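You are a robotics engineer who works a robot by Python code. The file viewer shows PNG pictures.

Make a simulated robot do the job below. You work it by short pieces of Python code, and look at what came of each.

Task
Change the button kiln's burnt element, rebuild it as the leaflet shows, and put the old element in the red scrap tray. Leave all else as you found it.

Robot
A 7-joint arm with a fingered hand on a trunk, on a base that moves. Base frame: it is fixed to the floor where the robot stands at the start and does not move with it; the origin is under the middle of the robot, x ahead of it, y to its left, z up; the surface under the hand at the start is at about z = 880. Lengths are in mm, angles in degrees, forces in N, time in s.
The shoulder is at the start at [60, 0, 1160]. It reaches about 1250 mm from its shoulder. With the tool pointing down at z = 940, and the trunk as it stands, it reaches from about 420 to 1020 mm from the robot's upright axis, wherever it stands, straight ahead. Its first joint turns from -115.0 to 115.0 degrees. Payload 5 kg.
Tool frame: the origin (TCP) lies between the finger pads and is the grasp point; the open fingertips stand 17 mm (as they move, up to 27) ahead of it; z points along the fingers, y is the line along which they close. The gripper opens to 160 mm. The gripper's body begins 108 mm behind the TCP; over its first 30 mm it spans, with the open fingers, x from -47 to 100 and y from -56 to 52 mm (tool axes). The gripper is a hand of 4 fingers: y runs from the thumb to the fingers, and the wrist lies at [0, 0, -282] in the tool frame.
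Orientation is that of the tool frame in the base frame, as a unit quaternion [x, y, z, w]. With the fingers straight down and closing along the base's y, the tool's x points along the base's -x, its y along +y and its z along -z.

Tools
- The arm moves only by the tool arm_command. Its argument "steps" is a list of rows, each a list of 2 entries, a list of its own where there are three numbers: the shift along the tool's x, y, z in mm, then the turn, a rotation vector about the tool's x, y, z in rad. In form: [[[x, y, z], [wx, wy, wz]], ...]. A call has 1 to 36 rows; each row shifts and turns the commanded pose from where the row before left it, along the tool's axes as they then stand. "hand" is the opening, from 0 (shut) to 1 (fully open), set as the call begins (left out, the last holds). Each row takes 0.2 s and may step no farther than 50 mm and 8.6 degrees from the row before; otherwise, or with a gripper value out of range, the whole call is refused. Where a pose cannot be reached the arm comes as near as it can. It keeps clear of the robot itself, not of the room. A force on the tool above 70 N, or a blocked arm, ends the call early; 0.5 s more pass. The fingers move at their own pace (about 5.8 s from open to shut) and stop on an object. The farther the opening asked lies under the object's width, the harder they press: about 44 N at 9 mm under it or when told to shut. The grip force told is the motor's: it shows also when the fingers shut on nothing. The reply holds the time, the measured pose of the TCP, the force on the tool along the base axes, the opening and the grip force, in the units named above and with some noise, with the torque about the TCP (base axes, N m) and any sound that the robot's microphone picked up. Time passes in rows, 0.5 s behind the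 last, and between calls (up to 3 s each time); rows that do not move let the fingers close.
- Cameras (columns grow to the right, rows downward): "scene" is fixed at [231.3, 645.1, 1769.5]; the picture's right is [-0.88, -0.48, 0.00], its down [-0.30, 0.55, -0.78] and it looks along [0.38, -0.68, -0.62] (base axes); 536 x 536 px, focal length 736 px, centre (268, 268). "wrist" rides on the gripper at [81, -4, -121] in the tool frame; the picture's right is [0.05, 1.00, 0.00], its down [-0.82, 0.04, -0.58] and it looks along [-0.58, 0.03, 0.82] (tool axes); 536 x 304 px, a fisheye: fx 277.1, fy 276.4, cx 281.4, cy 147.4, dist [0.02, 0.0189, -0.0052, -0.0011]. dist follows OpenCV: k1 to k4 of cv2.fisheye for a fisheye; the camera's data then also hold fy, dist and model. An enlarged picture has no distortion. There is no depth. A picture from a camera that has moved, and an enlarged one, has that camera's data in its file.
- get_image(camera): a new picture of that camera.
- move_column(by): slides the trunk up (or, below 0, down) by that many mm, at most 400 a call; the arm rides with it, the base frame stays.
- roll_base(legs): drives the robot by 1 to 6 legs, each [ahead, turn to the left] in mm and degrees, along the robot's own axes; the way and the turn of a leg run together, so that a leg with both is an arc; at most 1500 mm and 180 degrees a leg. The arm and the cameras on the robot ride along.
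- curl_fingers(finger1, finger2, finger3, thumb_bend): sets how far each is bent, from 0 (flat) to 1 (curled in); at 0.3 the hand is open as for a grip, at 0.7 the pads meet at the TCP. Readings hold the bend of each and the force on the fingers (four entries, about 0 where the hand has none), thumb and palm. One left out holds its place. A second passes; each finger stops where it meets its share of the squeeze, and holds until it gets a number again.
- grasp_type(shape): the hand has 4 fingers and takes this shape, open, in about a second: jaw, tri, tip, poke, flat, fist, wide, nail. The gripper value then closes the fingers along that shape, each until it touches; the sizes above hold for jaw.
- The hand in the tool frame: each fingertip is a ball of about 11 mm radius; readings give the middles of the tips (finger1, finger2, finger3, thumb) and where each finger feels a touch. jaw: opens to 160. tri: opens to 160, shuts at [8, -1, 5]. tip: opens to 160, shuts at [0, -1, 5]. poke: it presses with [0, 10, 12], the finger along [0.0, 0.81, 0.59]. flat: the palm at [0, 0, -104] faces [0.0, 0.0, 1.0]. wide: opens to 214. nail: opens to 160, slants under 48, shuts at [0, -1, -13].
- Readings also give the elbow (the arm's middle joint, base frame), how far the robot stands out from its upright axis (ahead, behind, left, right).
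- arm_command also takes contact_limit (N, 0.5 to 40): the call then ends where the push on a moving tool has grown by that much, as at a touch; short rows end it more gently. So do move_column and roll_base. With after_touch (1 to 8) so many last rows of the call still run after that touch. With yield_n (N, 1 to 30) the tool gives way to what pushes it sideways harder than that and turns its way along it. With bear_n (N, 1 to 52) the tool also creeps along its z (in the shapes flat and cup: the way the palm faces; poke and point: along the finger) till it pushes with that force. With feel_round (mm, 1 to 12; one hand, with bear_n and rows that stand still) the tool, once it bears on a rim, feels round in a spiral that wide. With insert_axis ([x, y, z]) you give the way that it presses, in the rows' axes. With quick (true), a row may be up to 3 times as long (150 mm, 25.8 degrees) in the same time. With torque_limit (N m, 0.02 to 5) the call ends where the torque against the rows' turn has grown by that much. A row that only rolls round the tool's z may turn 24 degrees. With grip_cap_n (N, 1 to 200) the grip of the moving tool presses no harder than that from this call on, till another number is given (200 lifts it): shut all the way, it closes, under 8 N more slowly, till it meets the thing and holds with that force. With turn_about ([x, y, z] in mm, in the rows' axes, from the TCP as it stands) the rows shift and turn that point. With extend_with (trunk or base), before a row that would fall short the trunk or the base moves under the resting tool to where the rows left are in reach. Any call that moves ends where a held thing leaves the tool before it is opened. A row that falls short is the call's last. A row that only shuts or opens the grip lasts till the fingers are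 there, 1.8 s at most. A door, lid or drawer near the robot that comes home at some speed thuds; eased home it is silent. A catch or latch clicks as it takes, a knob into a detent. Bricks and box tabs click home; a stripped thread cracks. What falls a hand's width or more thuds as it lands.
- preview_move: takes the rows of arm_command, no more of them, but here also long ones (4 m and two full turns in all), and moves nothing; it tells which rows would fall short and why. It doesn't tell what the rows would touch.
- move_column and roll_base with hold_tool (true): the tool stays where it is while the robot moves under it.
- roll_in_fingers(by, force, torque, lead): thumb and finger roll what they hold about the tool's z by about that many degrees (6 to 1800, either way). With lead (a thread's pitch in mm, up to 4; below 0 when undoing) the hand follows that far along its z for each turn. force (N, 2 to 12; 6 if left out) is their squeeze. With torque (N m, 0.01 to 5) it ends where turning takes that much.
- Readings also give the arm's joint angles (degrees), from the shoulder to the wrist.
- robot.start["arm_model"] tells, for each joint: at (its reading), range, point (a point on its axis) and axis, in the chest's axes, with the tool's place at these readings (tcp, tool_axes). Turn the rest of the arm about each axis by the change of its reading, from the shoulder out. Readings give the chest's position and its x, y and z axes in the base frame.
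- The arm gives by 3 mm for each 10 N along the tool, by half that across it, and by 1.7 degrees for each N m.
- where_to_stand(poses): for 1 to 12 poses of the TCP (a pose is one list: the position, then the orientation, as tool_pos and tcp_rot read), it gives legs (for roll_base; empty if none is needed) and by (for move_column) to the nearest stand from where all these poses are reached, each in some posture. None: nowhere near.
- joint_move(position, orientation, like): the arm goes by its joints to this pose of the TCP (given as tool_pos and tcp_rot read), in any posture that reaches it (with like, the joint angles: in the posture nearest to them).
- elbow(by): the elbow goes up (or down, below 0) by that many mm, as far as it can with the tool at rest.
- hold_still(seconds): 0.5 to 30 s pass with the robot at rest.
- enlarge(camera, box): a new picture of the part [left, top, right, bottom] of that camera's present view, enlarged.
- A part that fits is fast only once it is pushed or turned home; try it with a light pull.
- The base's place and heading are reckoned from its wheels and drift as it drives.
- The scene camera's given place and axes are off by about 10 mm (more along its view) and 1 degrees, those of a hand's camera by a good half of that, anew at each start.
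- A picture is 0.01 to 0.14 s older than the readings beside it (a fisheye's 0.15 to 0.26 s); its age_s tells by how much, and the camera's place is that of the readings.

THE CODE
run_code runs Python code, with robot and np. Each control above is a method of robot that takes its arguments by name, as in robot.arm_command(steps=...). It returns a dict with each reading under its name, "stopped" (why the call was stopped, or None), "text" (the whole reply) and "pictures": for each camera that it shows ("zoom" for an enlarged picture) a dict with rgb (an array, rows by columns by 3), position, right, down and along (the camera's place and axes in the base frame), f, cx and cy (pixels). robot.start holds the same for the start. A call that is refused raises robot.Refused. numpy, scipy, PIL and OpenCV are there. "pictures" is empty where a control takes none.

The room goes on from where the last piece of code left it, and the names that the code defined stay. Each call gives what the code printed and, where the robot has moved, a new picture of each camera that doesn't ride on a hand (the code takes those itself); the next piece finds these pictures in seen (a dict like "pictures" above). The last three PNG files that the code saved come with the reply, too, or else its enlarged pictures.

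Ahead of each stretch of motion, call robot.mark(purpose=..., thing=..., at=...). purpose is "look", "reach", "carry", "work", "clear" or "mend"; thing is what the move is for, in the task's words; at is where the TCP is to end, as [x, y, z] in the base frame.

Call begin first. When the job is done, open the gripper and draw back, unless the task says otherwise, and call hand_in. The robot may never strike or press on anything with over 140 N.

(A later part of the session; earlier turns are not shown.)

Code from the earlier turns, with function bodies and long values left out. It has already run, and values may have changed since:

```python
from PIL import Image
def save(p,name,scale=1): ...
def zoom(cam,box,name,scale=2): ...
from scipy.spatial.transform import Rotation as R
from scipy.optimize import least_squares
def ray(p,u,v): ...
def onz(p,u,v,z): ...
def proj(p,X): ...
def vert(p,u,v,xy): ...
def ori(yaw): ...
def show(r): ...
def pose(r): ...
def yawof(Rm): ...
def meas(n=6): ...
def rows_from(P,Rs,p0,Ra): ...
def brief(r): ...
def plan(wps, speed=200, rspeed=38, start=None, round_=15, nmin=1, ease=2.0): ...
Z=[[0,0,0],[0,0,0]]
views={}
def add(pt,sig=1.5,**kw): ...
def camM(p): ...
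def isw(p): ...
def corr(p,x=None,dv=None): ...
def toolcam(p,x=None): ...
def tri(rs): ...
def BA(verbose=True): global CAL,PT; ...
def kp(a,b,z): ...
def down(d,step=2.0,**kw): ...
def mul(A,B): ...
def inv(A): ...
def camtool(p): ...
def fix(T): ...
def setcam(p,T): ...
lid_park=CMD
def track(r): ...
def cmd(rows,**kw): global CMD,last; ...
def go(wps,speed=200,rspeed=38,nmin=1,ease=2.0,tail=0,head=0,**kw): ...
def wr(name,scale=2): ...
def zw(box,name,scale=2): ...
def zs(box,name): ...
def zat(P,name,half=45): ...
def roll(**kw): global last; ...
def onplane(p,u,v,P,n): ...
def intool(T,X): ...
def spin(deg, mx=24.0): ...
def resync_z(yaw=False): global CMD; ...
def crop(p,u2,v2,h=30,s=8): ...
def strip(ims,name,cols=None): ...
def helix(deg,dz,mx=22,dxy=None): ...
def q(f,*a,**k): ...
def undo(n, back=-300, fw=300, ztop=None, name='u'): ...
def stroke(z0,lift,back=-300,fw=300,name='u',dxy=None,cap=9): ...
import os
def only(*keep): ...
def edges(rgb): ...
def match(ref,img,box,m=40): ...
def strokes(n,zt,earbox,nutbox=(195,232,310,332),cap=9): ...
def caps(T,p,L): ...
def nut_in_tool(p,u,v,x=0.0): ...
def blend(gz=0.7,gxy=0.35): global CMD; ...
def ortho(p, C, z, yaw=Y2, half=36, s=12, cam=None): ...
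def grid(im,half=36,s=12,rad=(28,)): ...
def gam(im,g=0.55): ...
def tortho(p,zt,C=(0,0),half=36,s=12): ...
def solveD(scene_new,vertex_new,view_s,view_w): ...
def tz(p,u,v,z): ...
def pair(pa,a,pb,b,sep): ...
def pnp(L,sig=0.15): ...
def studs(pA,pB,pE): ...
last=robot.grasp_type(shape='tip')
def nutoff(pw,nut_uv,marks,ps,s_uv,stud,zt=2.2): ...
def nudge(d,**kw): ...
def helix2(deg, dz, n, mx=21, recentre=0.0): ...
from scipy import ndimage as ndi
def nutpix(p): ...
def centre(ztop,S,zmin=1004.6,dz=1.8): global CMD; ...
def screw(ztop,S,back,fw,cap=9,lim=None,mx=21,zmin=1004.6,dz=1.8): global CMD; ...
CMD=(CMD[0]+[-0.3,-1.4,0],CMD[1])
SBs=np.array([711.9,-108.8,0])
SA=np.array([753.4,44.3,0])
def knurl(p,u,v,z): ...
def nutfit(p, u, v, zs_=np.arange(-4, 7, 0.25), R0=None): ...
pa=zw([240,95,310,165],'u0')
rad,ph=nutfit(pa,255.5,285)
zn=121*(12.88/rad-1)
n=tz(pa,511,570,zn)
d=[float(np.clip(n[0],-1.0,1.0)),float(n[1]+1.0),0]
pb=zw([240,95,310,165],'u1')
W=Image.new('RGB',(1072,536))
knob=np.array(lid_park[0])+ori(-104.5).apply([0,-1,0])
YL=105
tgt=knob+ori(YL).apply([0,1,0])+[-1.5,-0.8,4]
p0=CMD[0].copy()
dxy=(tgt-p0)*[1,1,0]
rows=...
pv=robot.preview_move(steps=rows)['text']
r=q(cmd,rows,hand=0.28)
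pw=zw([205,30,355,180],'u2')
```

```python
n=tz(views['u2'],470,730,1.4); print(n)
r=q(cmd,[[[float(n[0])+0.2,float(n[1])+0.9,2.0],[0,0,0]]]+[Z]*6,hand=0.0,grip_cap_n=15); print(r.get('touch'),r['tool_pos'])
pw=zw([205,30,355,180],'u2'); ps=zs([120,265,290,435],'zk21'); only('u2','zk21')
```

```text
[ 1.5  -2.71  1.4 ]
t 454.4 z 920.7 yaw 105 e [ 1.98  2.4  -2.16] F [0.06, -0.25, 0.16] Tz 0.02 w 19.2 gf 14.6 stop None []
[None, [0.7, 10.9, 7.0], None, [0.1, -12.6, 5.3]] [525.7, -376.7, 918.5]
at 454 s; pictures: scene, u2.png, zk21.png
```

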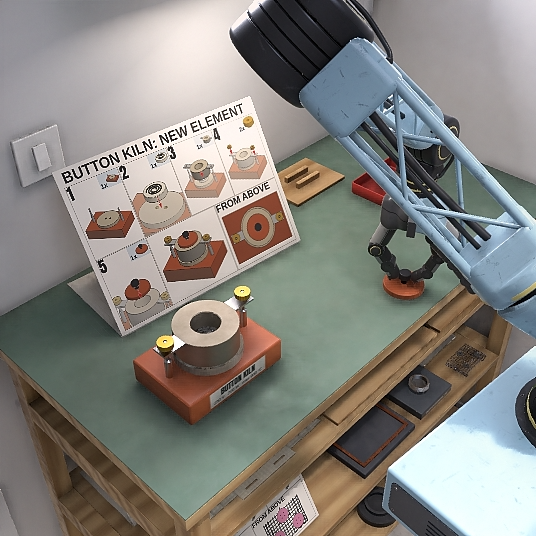

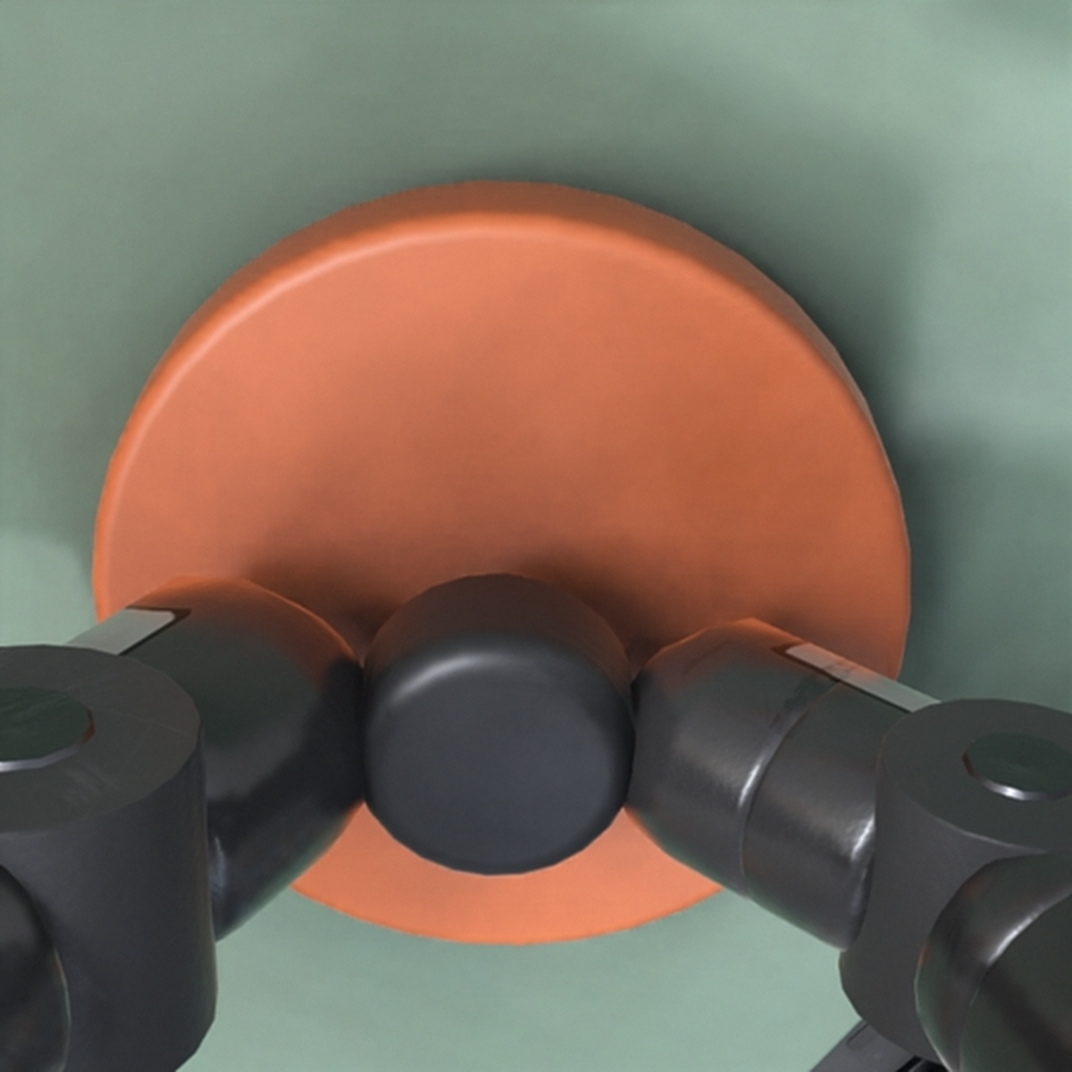

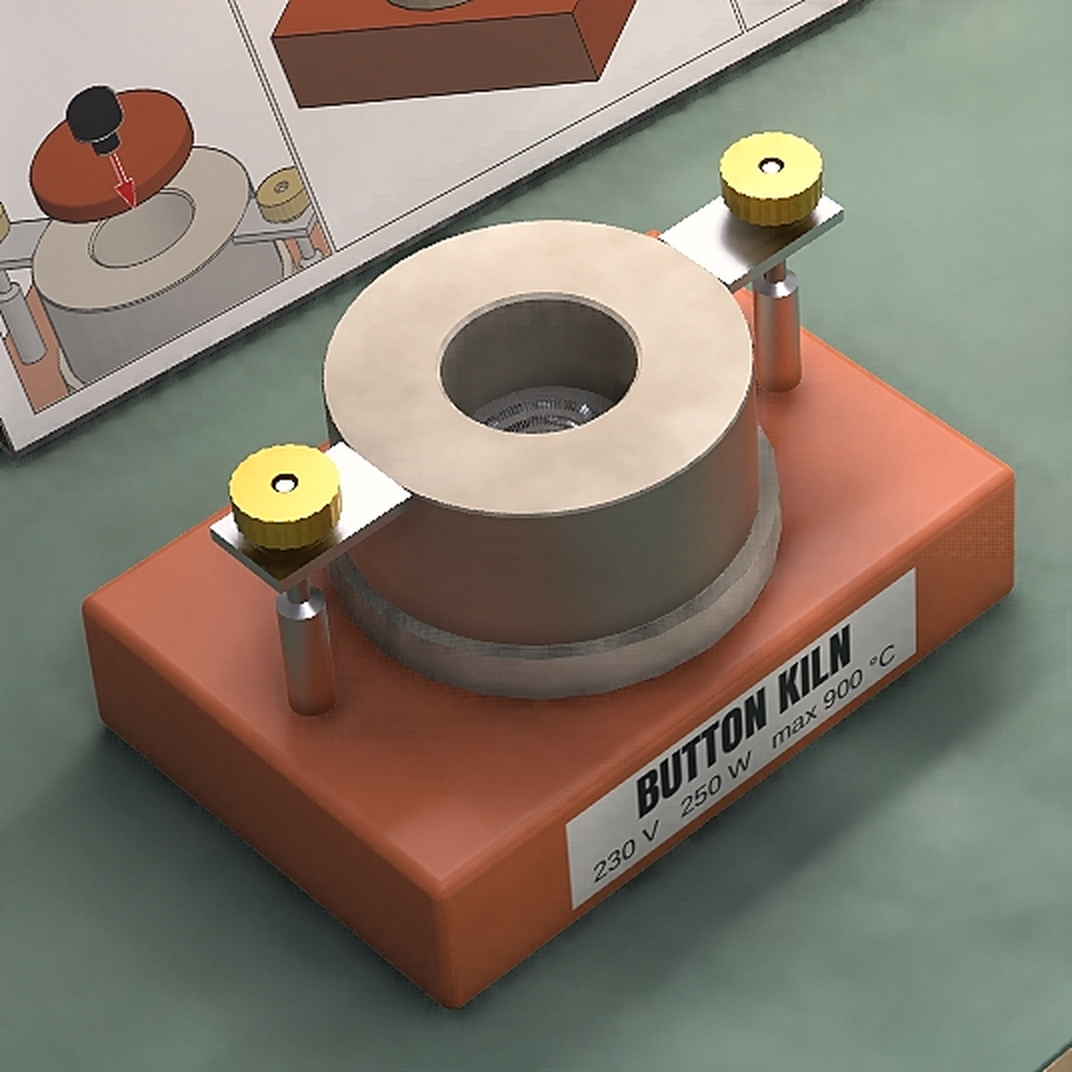

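```python
cs=corr(views['zk21']); Kb=onz(cs,539.5/2,362/2,989); print(Kb,(SA+SBs)/2)
n=tz(views['u2'],498,762,0.3); print(n)
CMD=(CMD[0]+[1.4,1.3,-1.5],CMD[1])
Kc2=(SA+SBs)/2
tgt=np.r_[Kc2[:2],1032]-ori(YL).apply([n[0],n[1],0])
robot.mark(purpose='carry',thing='kiln lid',at=[float(tgt[0]),float(tgt[1]),1020.0])
p0=CMD[0].copy(); dxy=(tgt-p0)*[1,1,0]
def P_(f,z): return np.r_[(p0+dxy*f)[:2],z]
rows=plan([(P_(0,950),105,100),(P_(0.25,1040),105),(P_(0.6,1072),105),(P_(0.95,1068),105),(P_(1,1052),105),(tgt,105,70)],200,38,CMD)+[Z]
pv=robot.preview_move(steps=rows)['text']; print(len(rows),pv); assert 'every row is in reach' in pv
r=q(cmd,rows)
pw=zw([175,0,385,210],'u3'); ps=zs([120,265,290,435],'zk22'); only('u3','zk22')
print(CMD[0],last['tool_pos'],camtool(dict(pw,position=pw['rawpos']))[0],last['elbow'],last['joint angles'])
```

```text
[731.99 -30.9  989.  ] [732.65 -32.25   0.  ]
[-0.8  -0.25  0.3 ]
18 every row is in reach
fingertips at the last pose, as now bent (base frame): [[627.0, -93.0, 1044.0], [715.0, -38.0, 1028.0], [610.0, -35.0, 1044.0], [754.0, -27.0, 1030.0]]
t 458.2 z 1032.0 yaw 105 e [0.28 0.18 1.2 ] F [-0.7, -0.1, -0.8] Tz -0.01 w 19.1 gf 15.1 stop None []
[ 732.62  -33.08 1032.  ] [732.9, -32.9, 1033.2] [ 731.57  -33.2  1033.3 ] [427.5, 281.2, 1453.9] [-79.5, 53.3, -84.5, 118.0, 58.6, 70.0, 114.4]
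at 458 s; pictures: scene, u3.png, zk22.png
```

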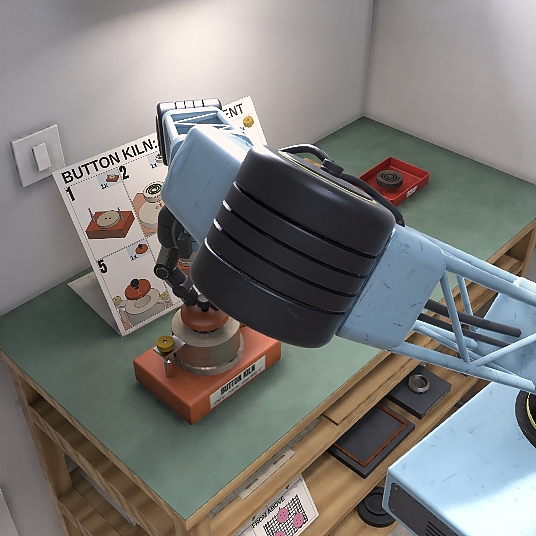

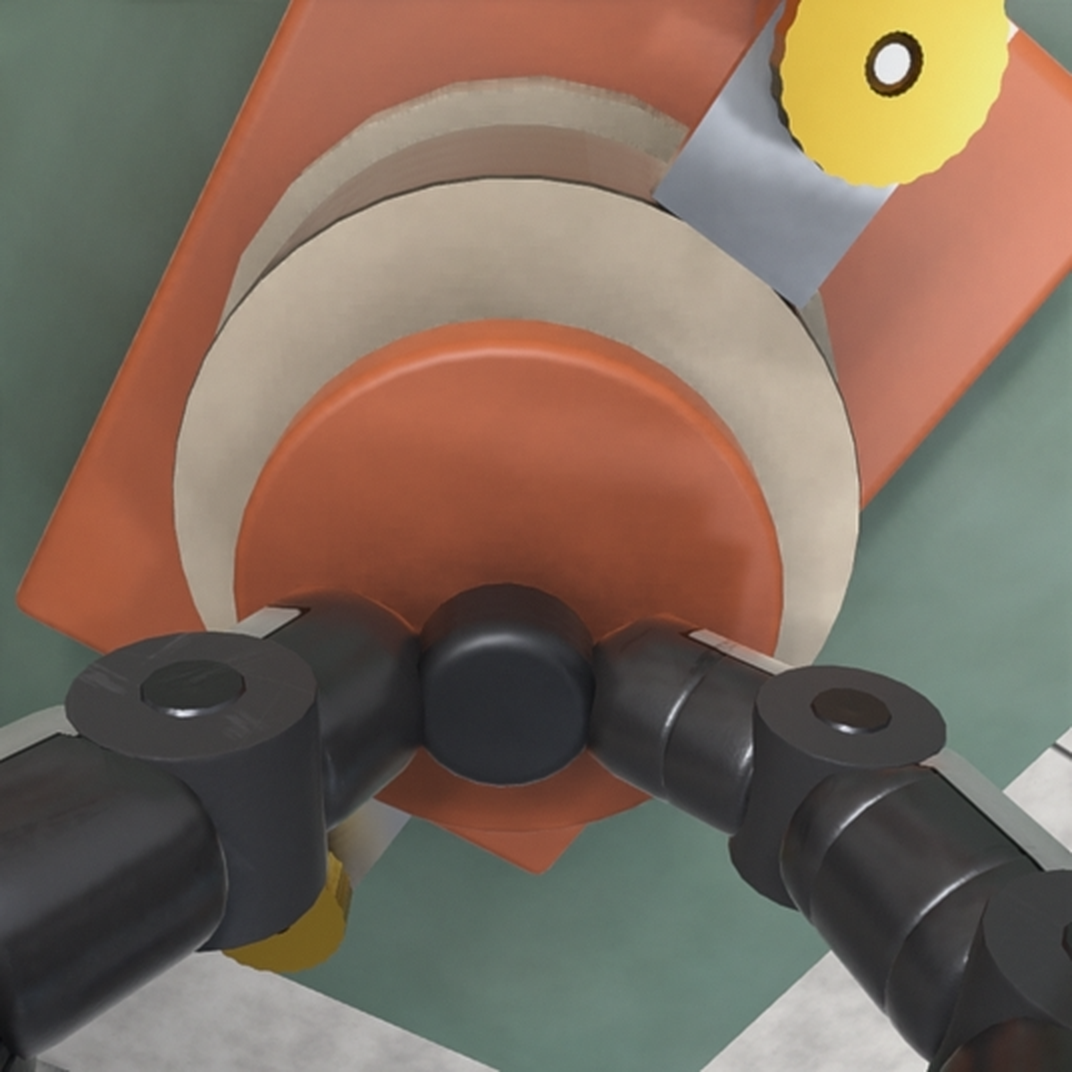

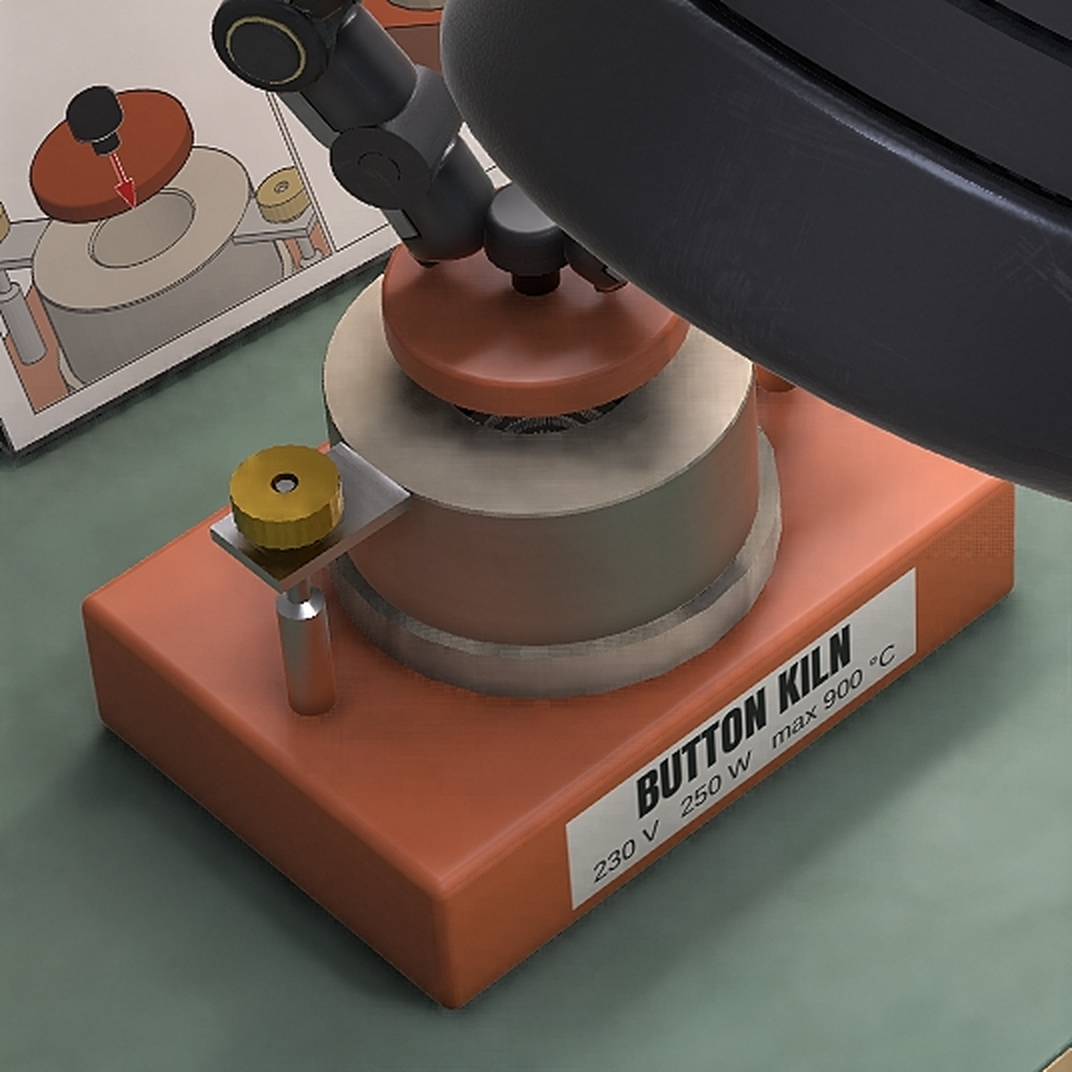

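```python
def circ_res(cam,pts,C,rad):
    out=[]
    for u,v in pts:
        P=onz(cam,u/2,v/2,C[2]); out.append(np.hypot(*(P-C)[:2])-rad)
    return np.array(out)
def refine(p,pts,c,w=7):
    g=ndi.gaussian_filter(np.asarray(p['rgb']).astype(float),(0.7,0.7,0)); out=[]
    for q_ in pts:
        q_=np.array(q_)/2; d=q_-np.array(c)/2; d/=np.linalg.norm(d); t=np.arange(-w/2,w/2+.01,0.1)
        xy=q_+t[:,None]*d-0.5; s=np.stack([ndi.map_coordinates(g[...,k],[xy[:,1],xy[:,0]],order=3) for k in range(3)],1)
        e=np.abs(np.gradient(s,axis=0)).sum(1); out.append(2*(q_+t[e.argmax()]*d))
    return np.array(out)
c21=corr(views['zk21']); c22=corr(views['zk22']); cw=toolcam(views['u3'])
rimS=refine(views['zk21'],[(322,380),(345,312),(400,262),(470,230),(545,220),(620,229),(735,305),(751,350),(690,469),(610,507),(530,517),(450,507)],(538,368))
s=least_squares(lambda x:circ_res(c21,rimS,np.r_[x[:2],990],x[2]),[732,-32,52],loss='soft_l1',f_scale=0.3); print('chamber scene z990',s.x,s.fun); Rc=s.x[2]
rimW=refine(views['u3'],[(174,490),(187,405),(225,322),(290,252),(380,201),(520,176),(610,189),(840,400),(860,510),(845,600),(820,650),(192,612)],(517,500))
s=least_squares(lambda x:circ_res(cw,rimW,x,Rc),[0,0,43],loss='soft_l1',f_scale=0.3); print('chamber in tool',s.x,s.fun); Ct=s.x
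print('stud B in tool',tz(views['u3'],894,64,Ct[2]-12), 'predicted',Ct+CMD[1].inv().apply(SBs-Kc2))
lidS=refine(views['zk22'],[(400,368),(440,398),(490,413),(540,416),(600,406),(650,380)],(536,310))
lidW=refine(views['u3'],[(500,319),(400,337),(330,380),(600,334),(680,378)],(510,570)); lidF=refine(views['u3'],[(420,818),(500,833),(590,825),(640,805)],(510,570))
for RL in (36,37,38):
    s=least_squares(lambda x:np.r_[circ_res(cw,lidW,x,RL),circ_res(cw,lidF,x-[0,0,9.0],RL-0.3)],[0,0,32]); print(RL,'lid bottom in tool',s.x,s.fun)
    zl=990+Ct[2]-s.x[2]
    s2=least_squares(lambda x:circ_res(c22,lidS,np.r_[x,zl],RL),[732,-32]); print('    lid scene',s2.x,zl,s2.fun)
print('lid sides',tz(views['u3'],234,580,26),tz(views['u3'],784,600,26),'knob',tz(views['u3'],507,711,0.3))
print('scene lid left',np.linalg.norm((onz(c22,382/2,310/2,1010)-onz(c22,536/2,298/2,1010))))
```

```text
chamber scene z990 [731.59 -30.    52.57] [-0.25 -0.11  0.18  0.13  0.16 -0.07 -0.15 -0.23  0.21  0.08  0.17 -0.15]
chamber in tool [-0.98 -0.42 46.85] [-0.05  0.05  0.03  0.04  0.05 -0.08 -0.04  0.01 -0.03  0.03  0.02 -0.04]
stud B in tool [68.45 40.05 34.85] predicted [67.59 39.44 46.85]
36 lid bottom in tool [ 3.87 -1.13 24.  ] [-0.02  0.04  0.02 -0.03 -0.01 -0.05 -0.01  0.02  0.04]
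    lid scene [726.03 -23.97] 1012.8447330622272 [ 0.44  0.03 -0.25 -0.31  0.03  0.44]
37 lid bottom in tool [ 1.81 -1.13 27.89] [-0.02  0.05  0.01 -0.03 -0.02 -0.04 -0.01  0.02  0.03]
    lid scene [728.98 -28.33] 1008.958524279986 [ 0.19  0.04 -0.12 -0.18  0.04  0.2 ]
38 lid bottom in tool [-0.25 -1.13 31.78] [-0.01  0.05 -0.   -0.02 -0.02 -0.04 -0.01  0.02  0.03]
    lid scene [731.92 -32.69] 1005.0724057527731 [-0.05  0.05  0.01 -0.04  0.05 -0.04]
lid sides [  1.56 -39.53  26.  ] [ 3.4 37.3 26. ] knob [-1.14 -0.71  0.3 ]
scene lid left 37.196332735759206
at 458 s; pictures: none, as the robot has not moved
```

```python
r=q(cmd,[[[-0.8,0.15,4],[0,0,0]]]*2+[[[0,0,1.5],[0,0,0]]]*8,contact_limit=3)
pw=zw([175,0,385,210],'u4'); ps=zs([120,265,290,435],'zk23'); only('u4','zk23')
print(CMD[0],last['tool_pos'],r.get('touch'))
```

```text
t 460.4 z 1019.0 yaw 105 e [ 0.19  0.12 -0.21] F [-0.3, -0.1, 0.4] Tz -0.01 w 19.1 gf 14.9 stop stopped in row 9: the force on the tool changed by as much as was asked; the commanded pose now lies on the row's line, as far along as the tool got []
[ 731.91  -31.62 1019.01] [732.1, -31.5, 1018.8] [None, [0.4, 11.2, 5.4], None, [-0.7, -11.5, 4.6]]
at 460 s; pictures: scene, u4.png, zk23.png
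```

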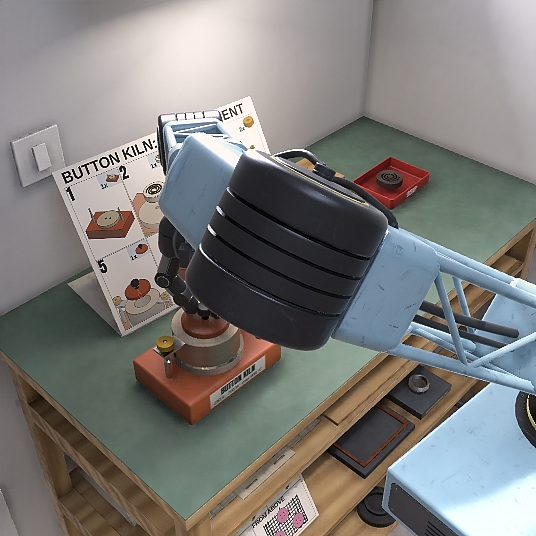

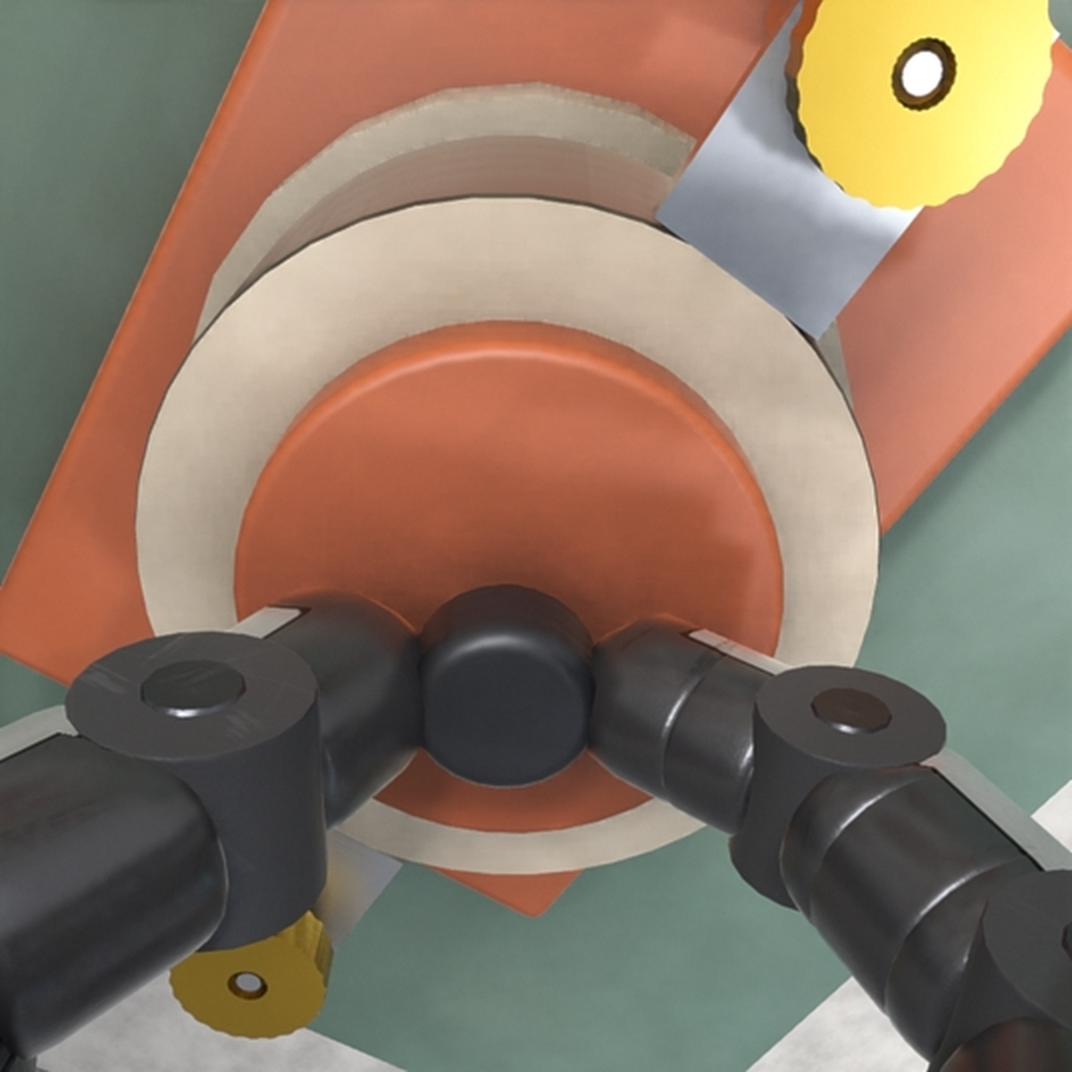

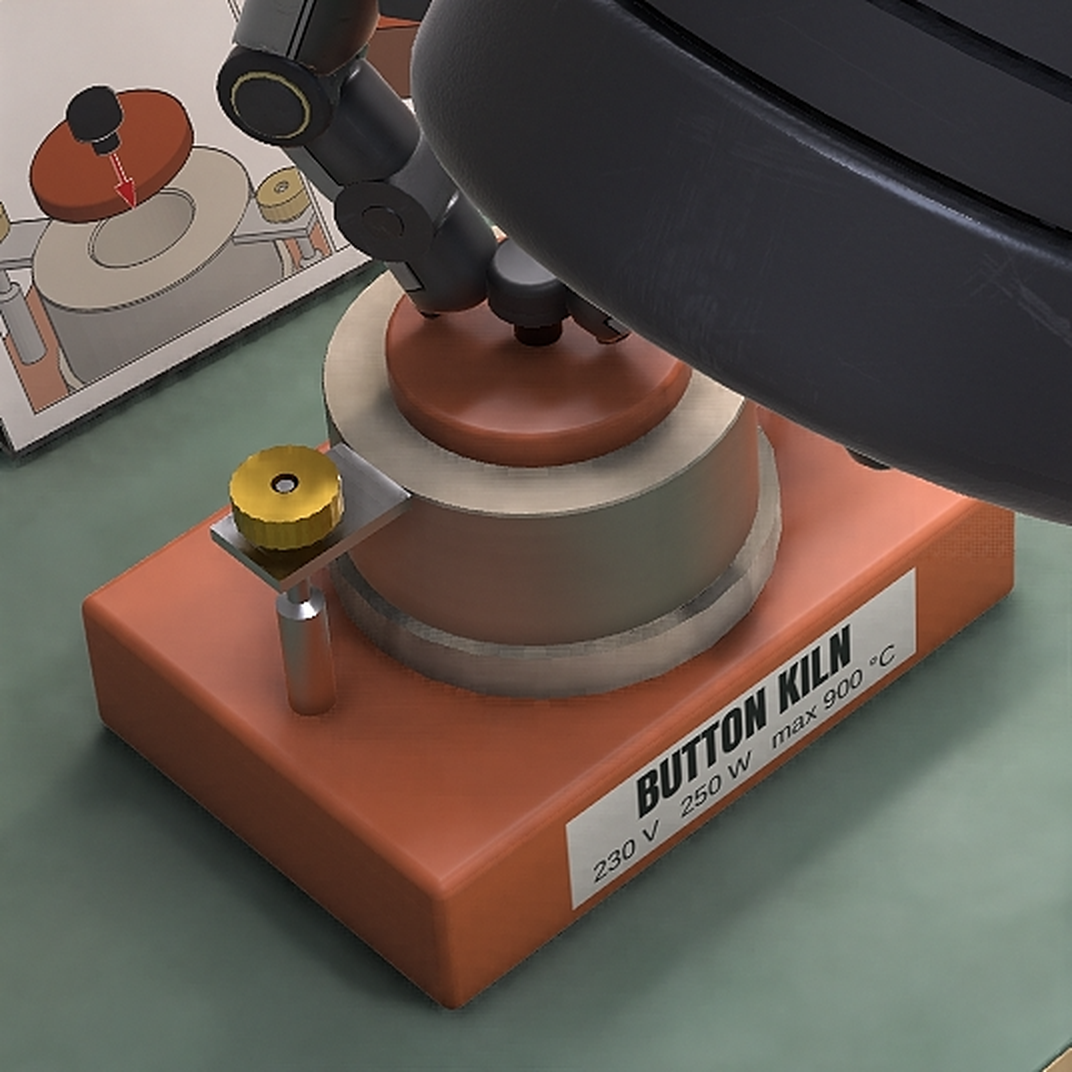

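```python
p0=CMD[0].copy(); tgt=np.array([560,-230,1160.])
robot.mark(purpose='clear',thing='kiln lid',at=[float(x) for x in tgt])
rows=[Z,Z,Z]+plan([(p0+[0,0,35],105,90),(p0+[-25,-28,85],103),(tgt,90)],220,38,CMD)
pv=robot.preview_move(steps=rows)['text']; print(len(rows),pv); assert 'every row is in reach' in pv
r=q(cmd,rows,hand=0.6)
ps=zs([120,265,290,435],'zk24'); p2=zs([265,110,445,290],'zt9'); p3=zs([45,85,305,345],'zlf'); only('zk24','zt9','zlf')
print(last['elbow'])
```

```text
14 every row is in reach
fingertips at the last pose, as now bent (base frame): [[466.0, -260.0, 1154.0], [543.0, -230.0, 1153.0], [466.0, -200.0, 1155.0], [582.0, -231.0, 1155.0]]
t 465.7 z 1160.0 yaw 90 e [-0.1  1.7 -1.7] F [0.9, 0.0, 0.5] Tz 0.0 w 94.8 gf 0.2 stop None []
[404.8, 191.2, 1544.5]
at 466 s; pictures: scene, zk24.png, zt9.png, zlf.png
```

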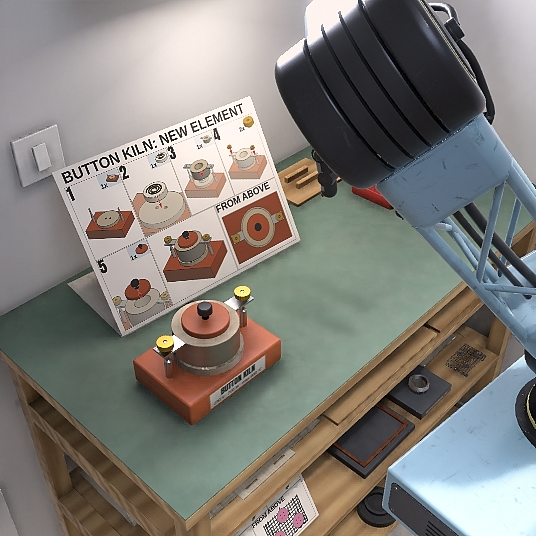

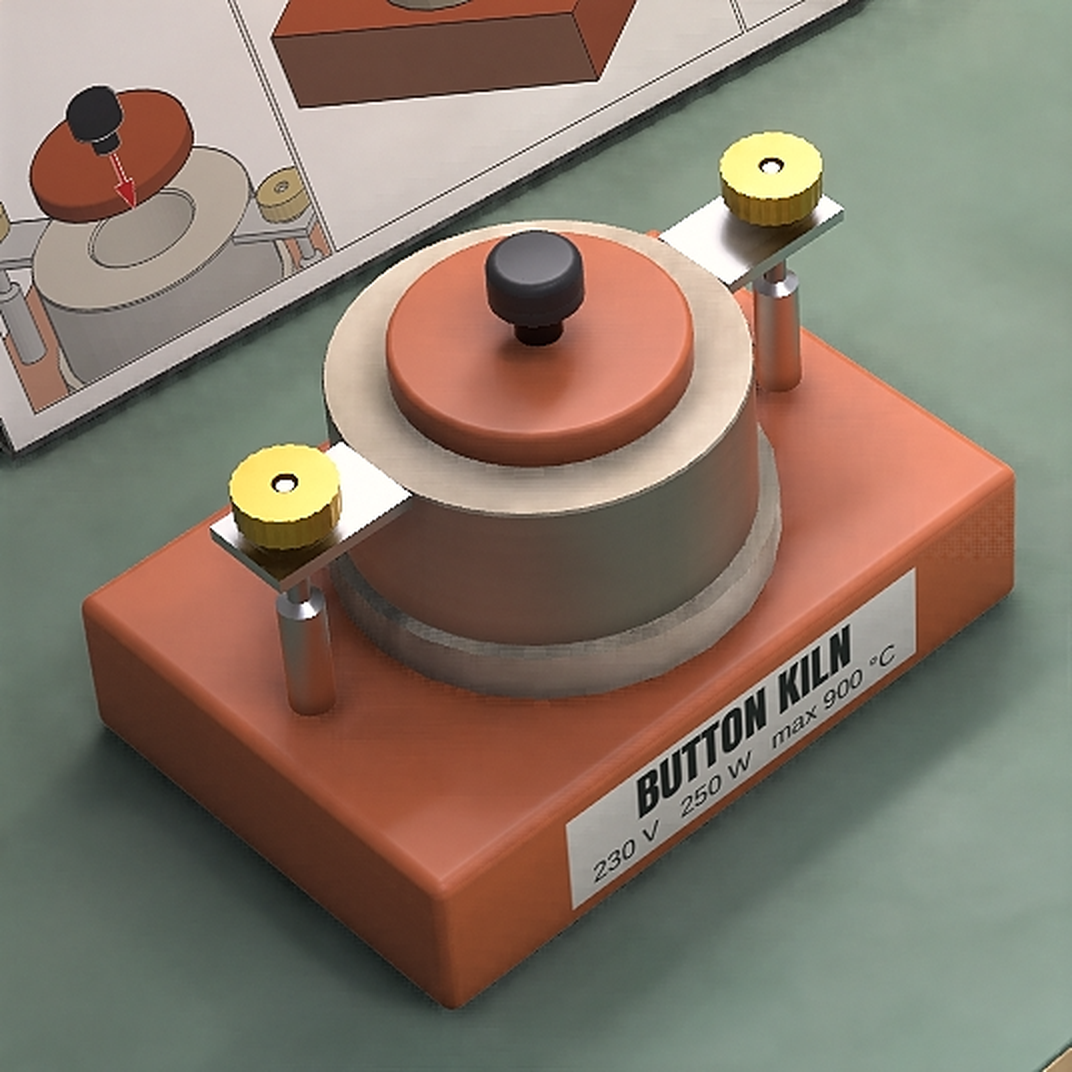

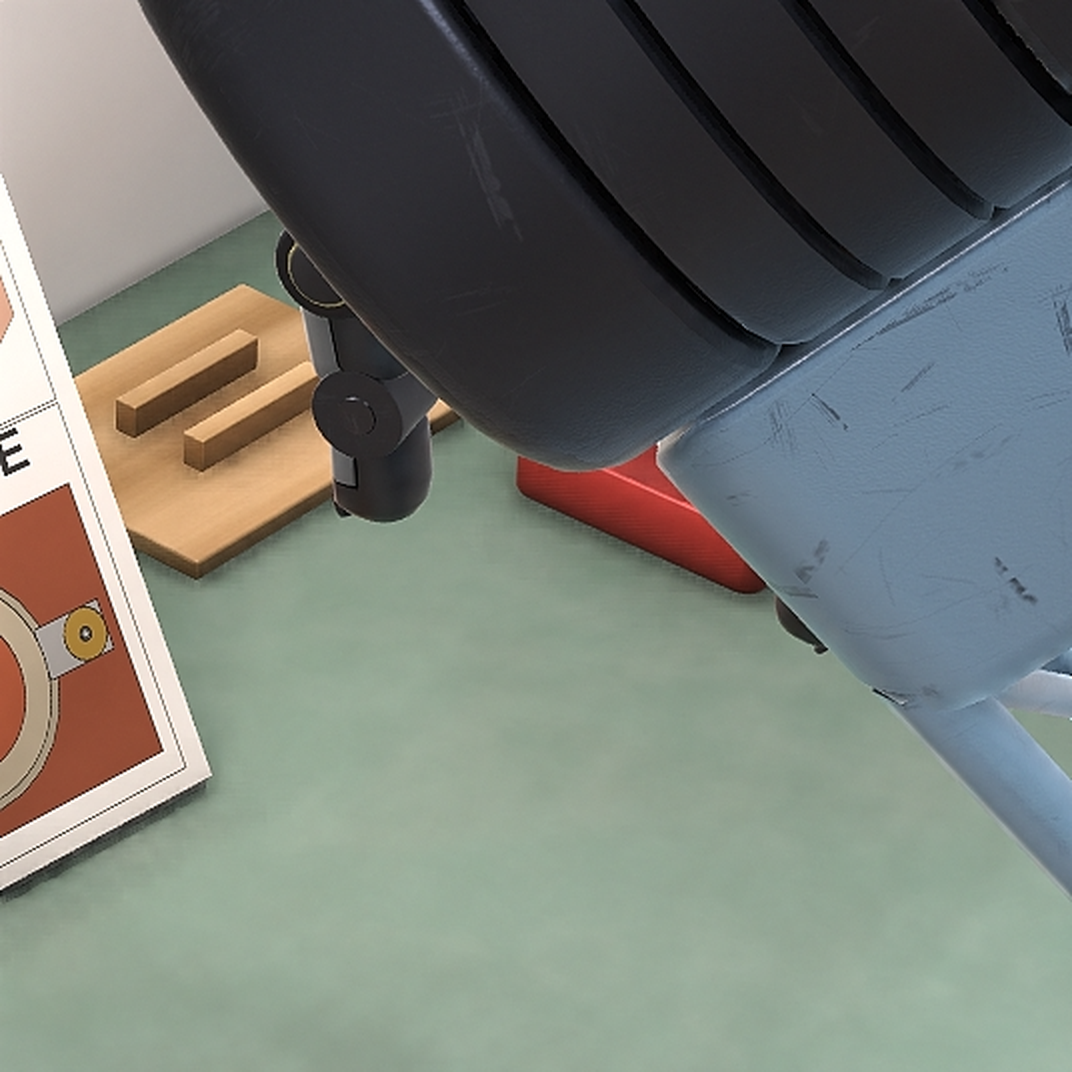

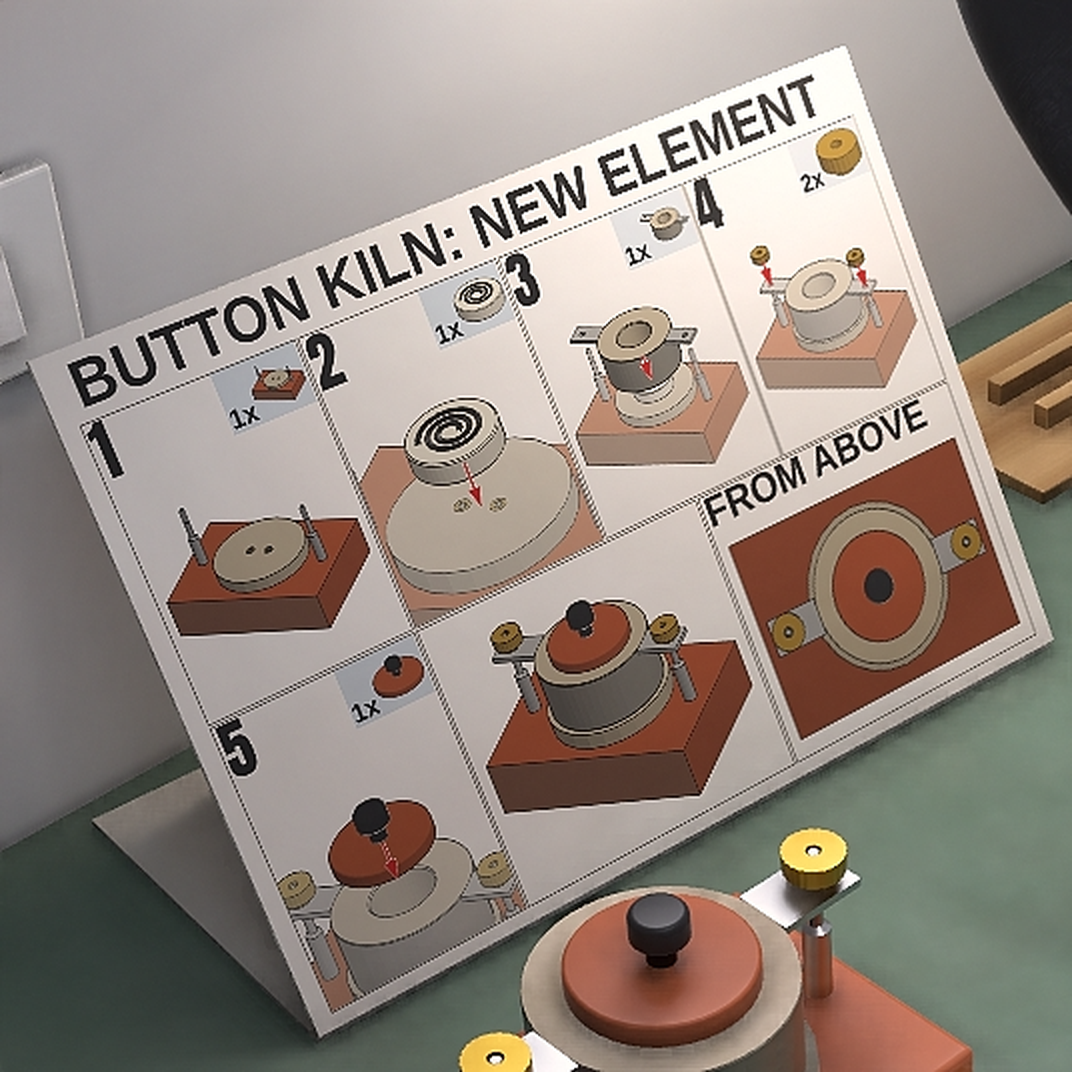

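```python
now=robot.get_image(camera='scene')['pictures']['scene']; st=robot.start['pictures']['scene']
W=Image.new('RGB',(1500,750))
for i,p in enumerate((st,now)): W.paste(Image.fromarray(p['rgb']).crop((130,275,290,435)).resize((750,750),Image.LANCZOS),(750*i,0))
W.save('s.png'); only()
for nm,box in dict(knob=[195,298,216,322],lidfront=[186,322,226,340],rim=[185,341,228,352],nutA=[154,333,177,354],nutB=[232,283,253,302],label=[207,352,268,412],leaflet=[60,130,160,260],switch=[10,125,62,185],board=[280,165,306,207]).items():
    print(nm,match(now['rgb'],st['rgb'],box,8))
c24=corr(views['zk24'])
lidS=refine(views['zk24'],[(404,418),(445,449),(495,464),(545,467),(605,456),(655,430),(682,398)],(540,360))
s=least_squares(lambda x:circ_res(c24,rimS,np.r_[x[:2],988.1],x[2]),[732,-32,52]); s2=least_squares(lambda x:circ_res(c24,lidS,np.r_[x,988.1],38),[732,-32]); print(s.x,s2.x,s2.fun)
```

```text
knob (array([-0.13, -0.61]), np.float32(0.8935957))
lidfront (array([-0.28, -0.56]), np.float32(0.9166075))
rim (array([ 0.42, -0.76]), np.float32(0.97478))
nutA (array([ 0.22, -0.2 ]), np.float32(0.95157546))
nutB (array([-0.59, -0.83]), np.float32(0.94250494))
label (array([ 0.25, -0.74]), np.float32(0.94219494))
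leaflet (array([0., 0.]), np.float32(0.9989811))
switch (array([-0.  ,  0.01]), np.float32(0.9946454))
board (array([-0.13, -0.16]), np.float32(0.7705913))
[732.81 -31.67  52.7 ] [732.71 -32.92] [-0.27  0.15 -0.03  0.03  0.12 -0.03 -0.2 ]
at 466 s; pictures: s.png
```

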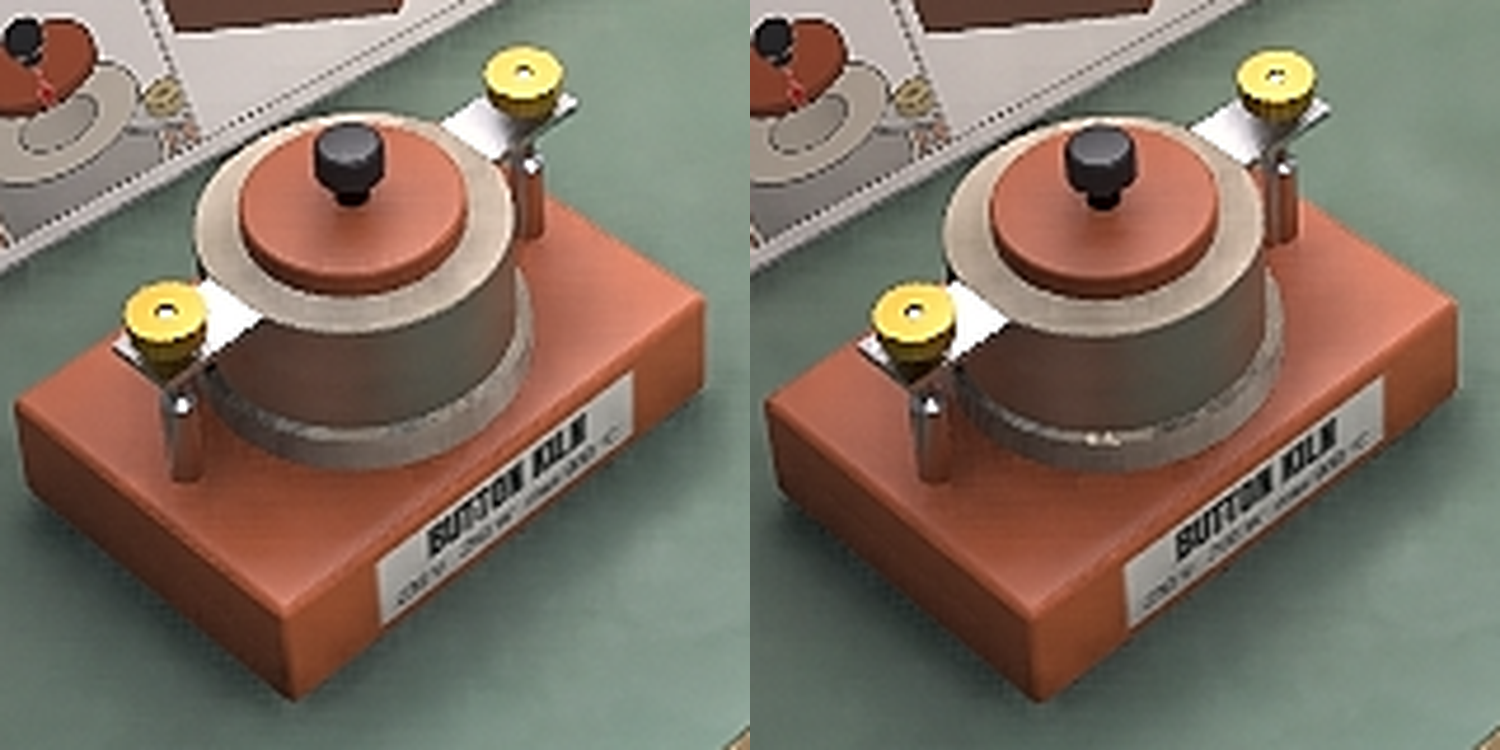

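Request:
hand_in()

```text
Handed in.
```

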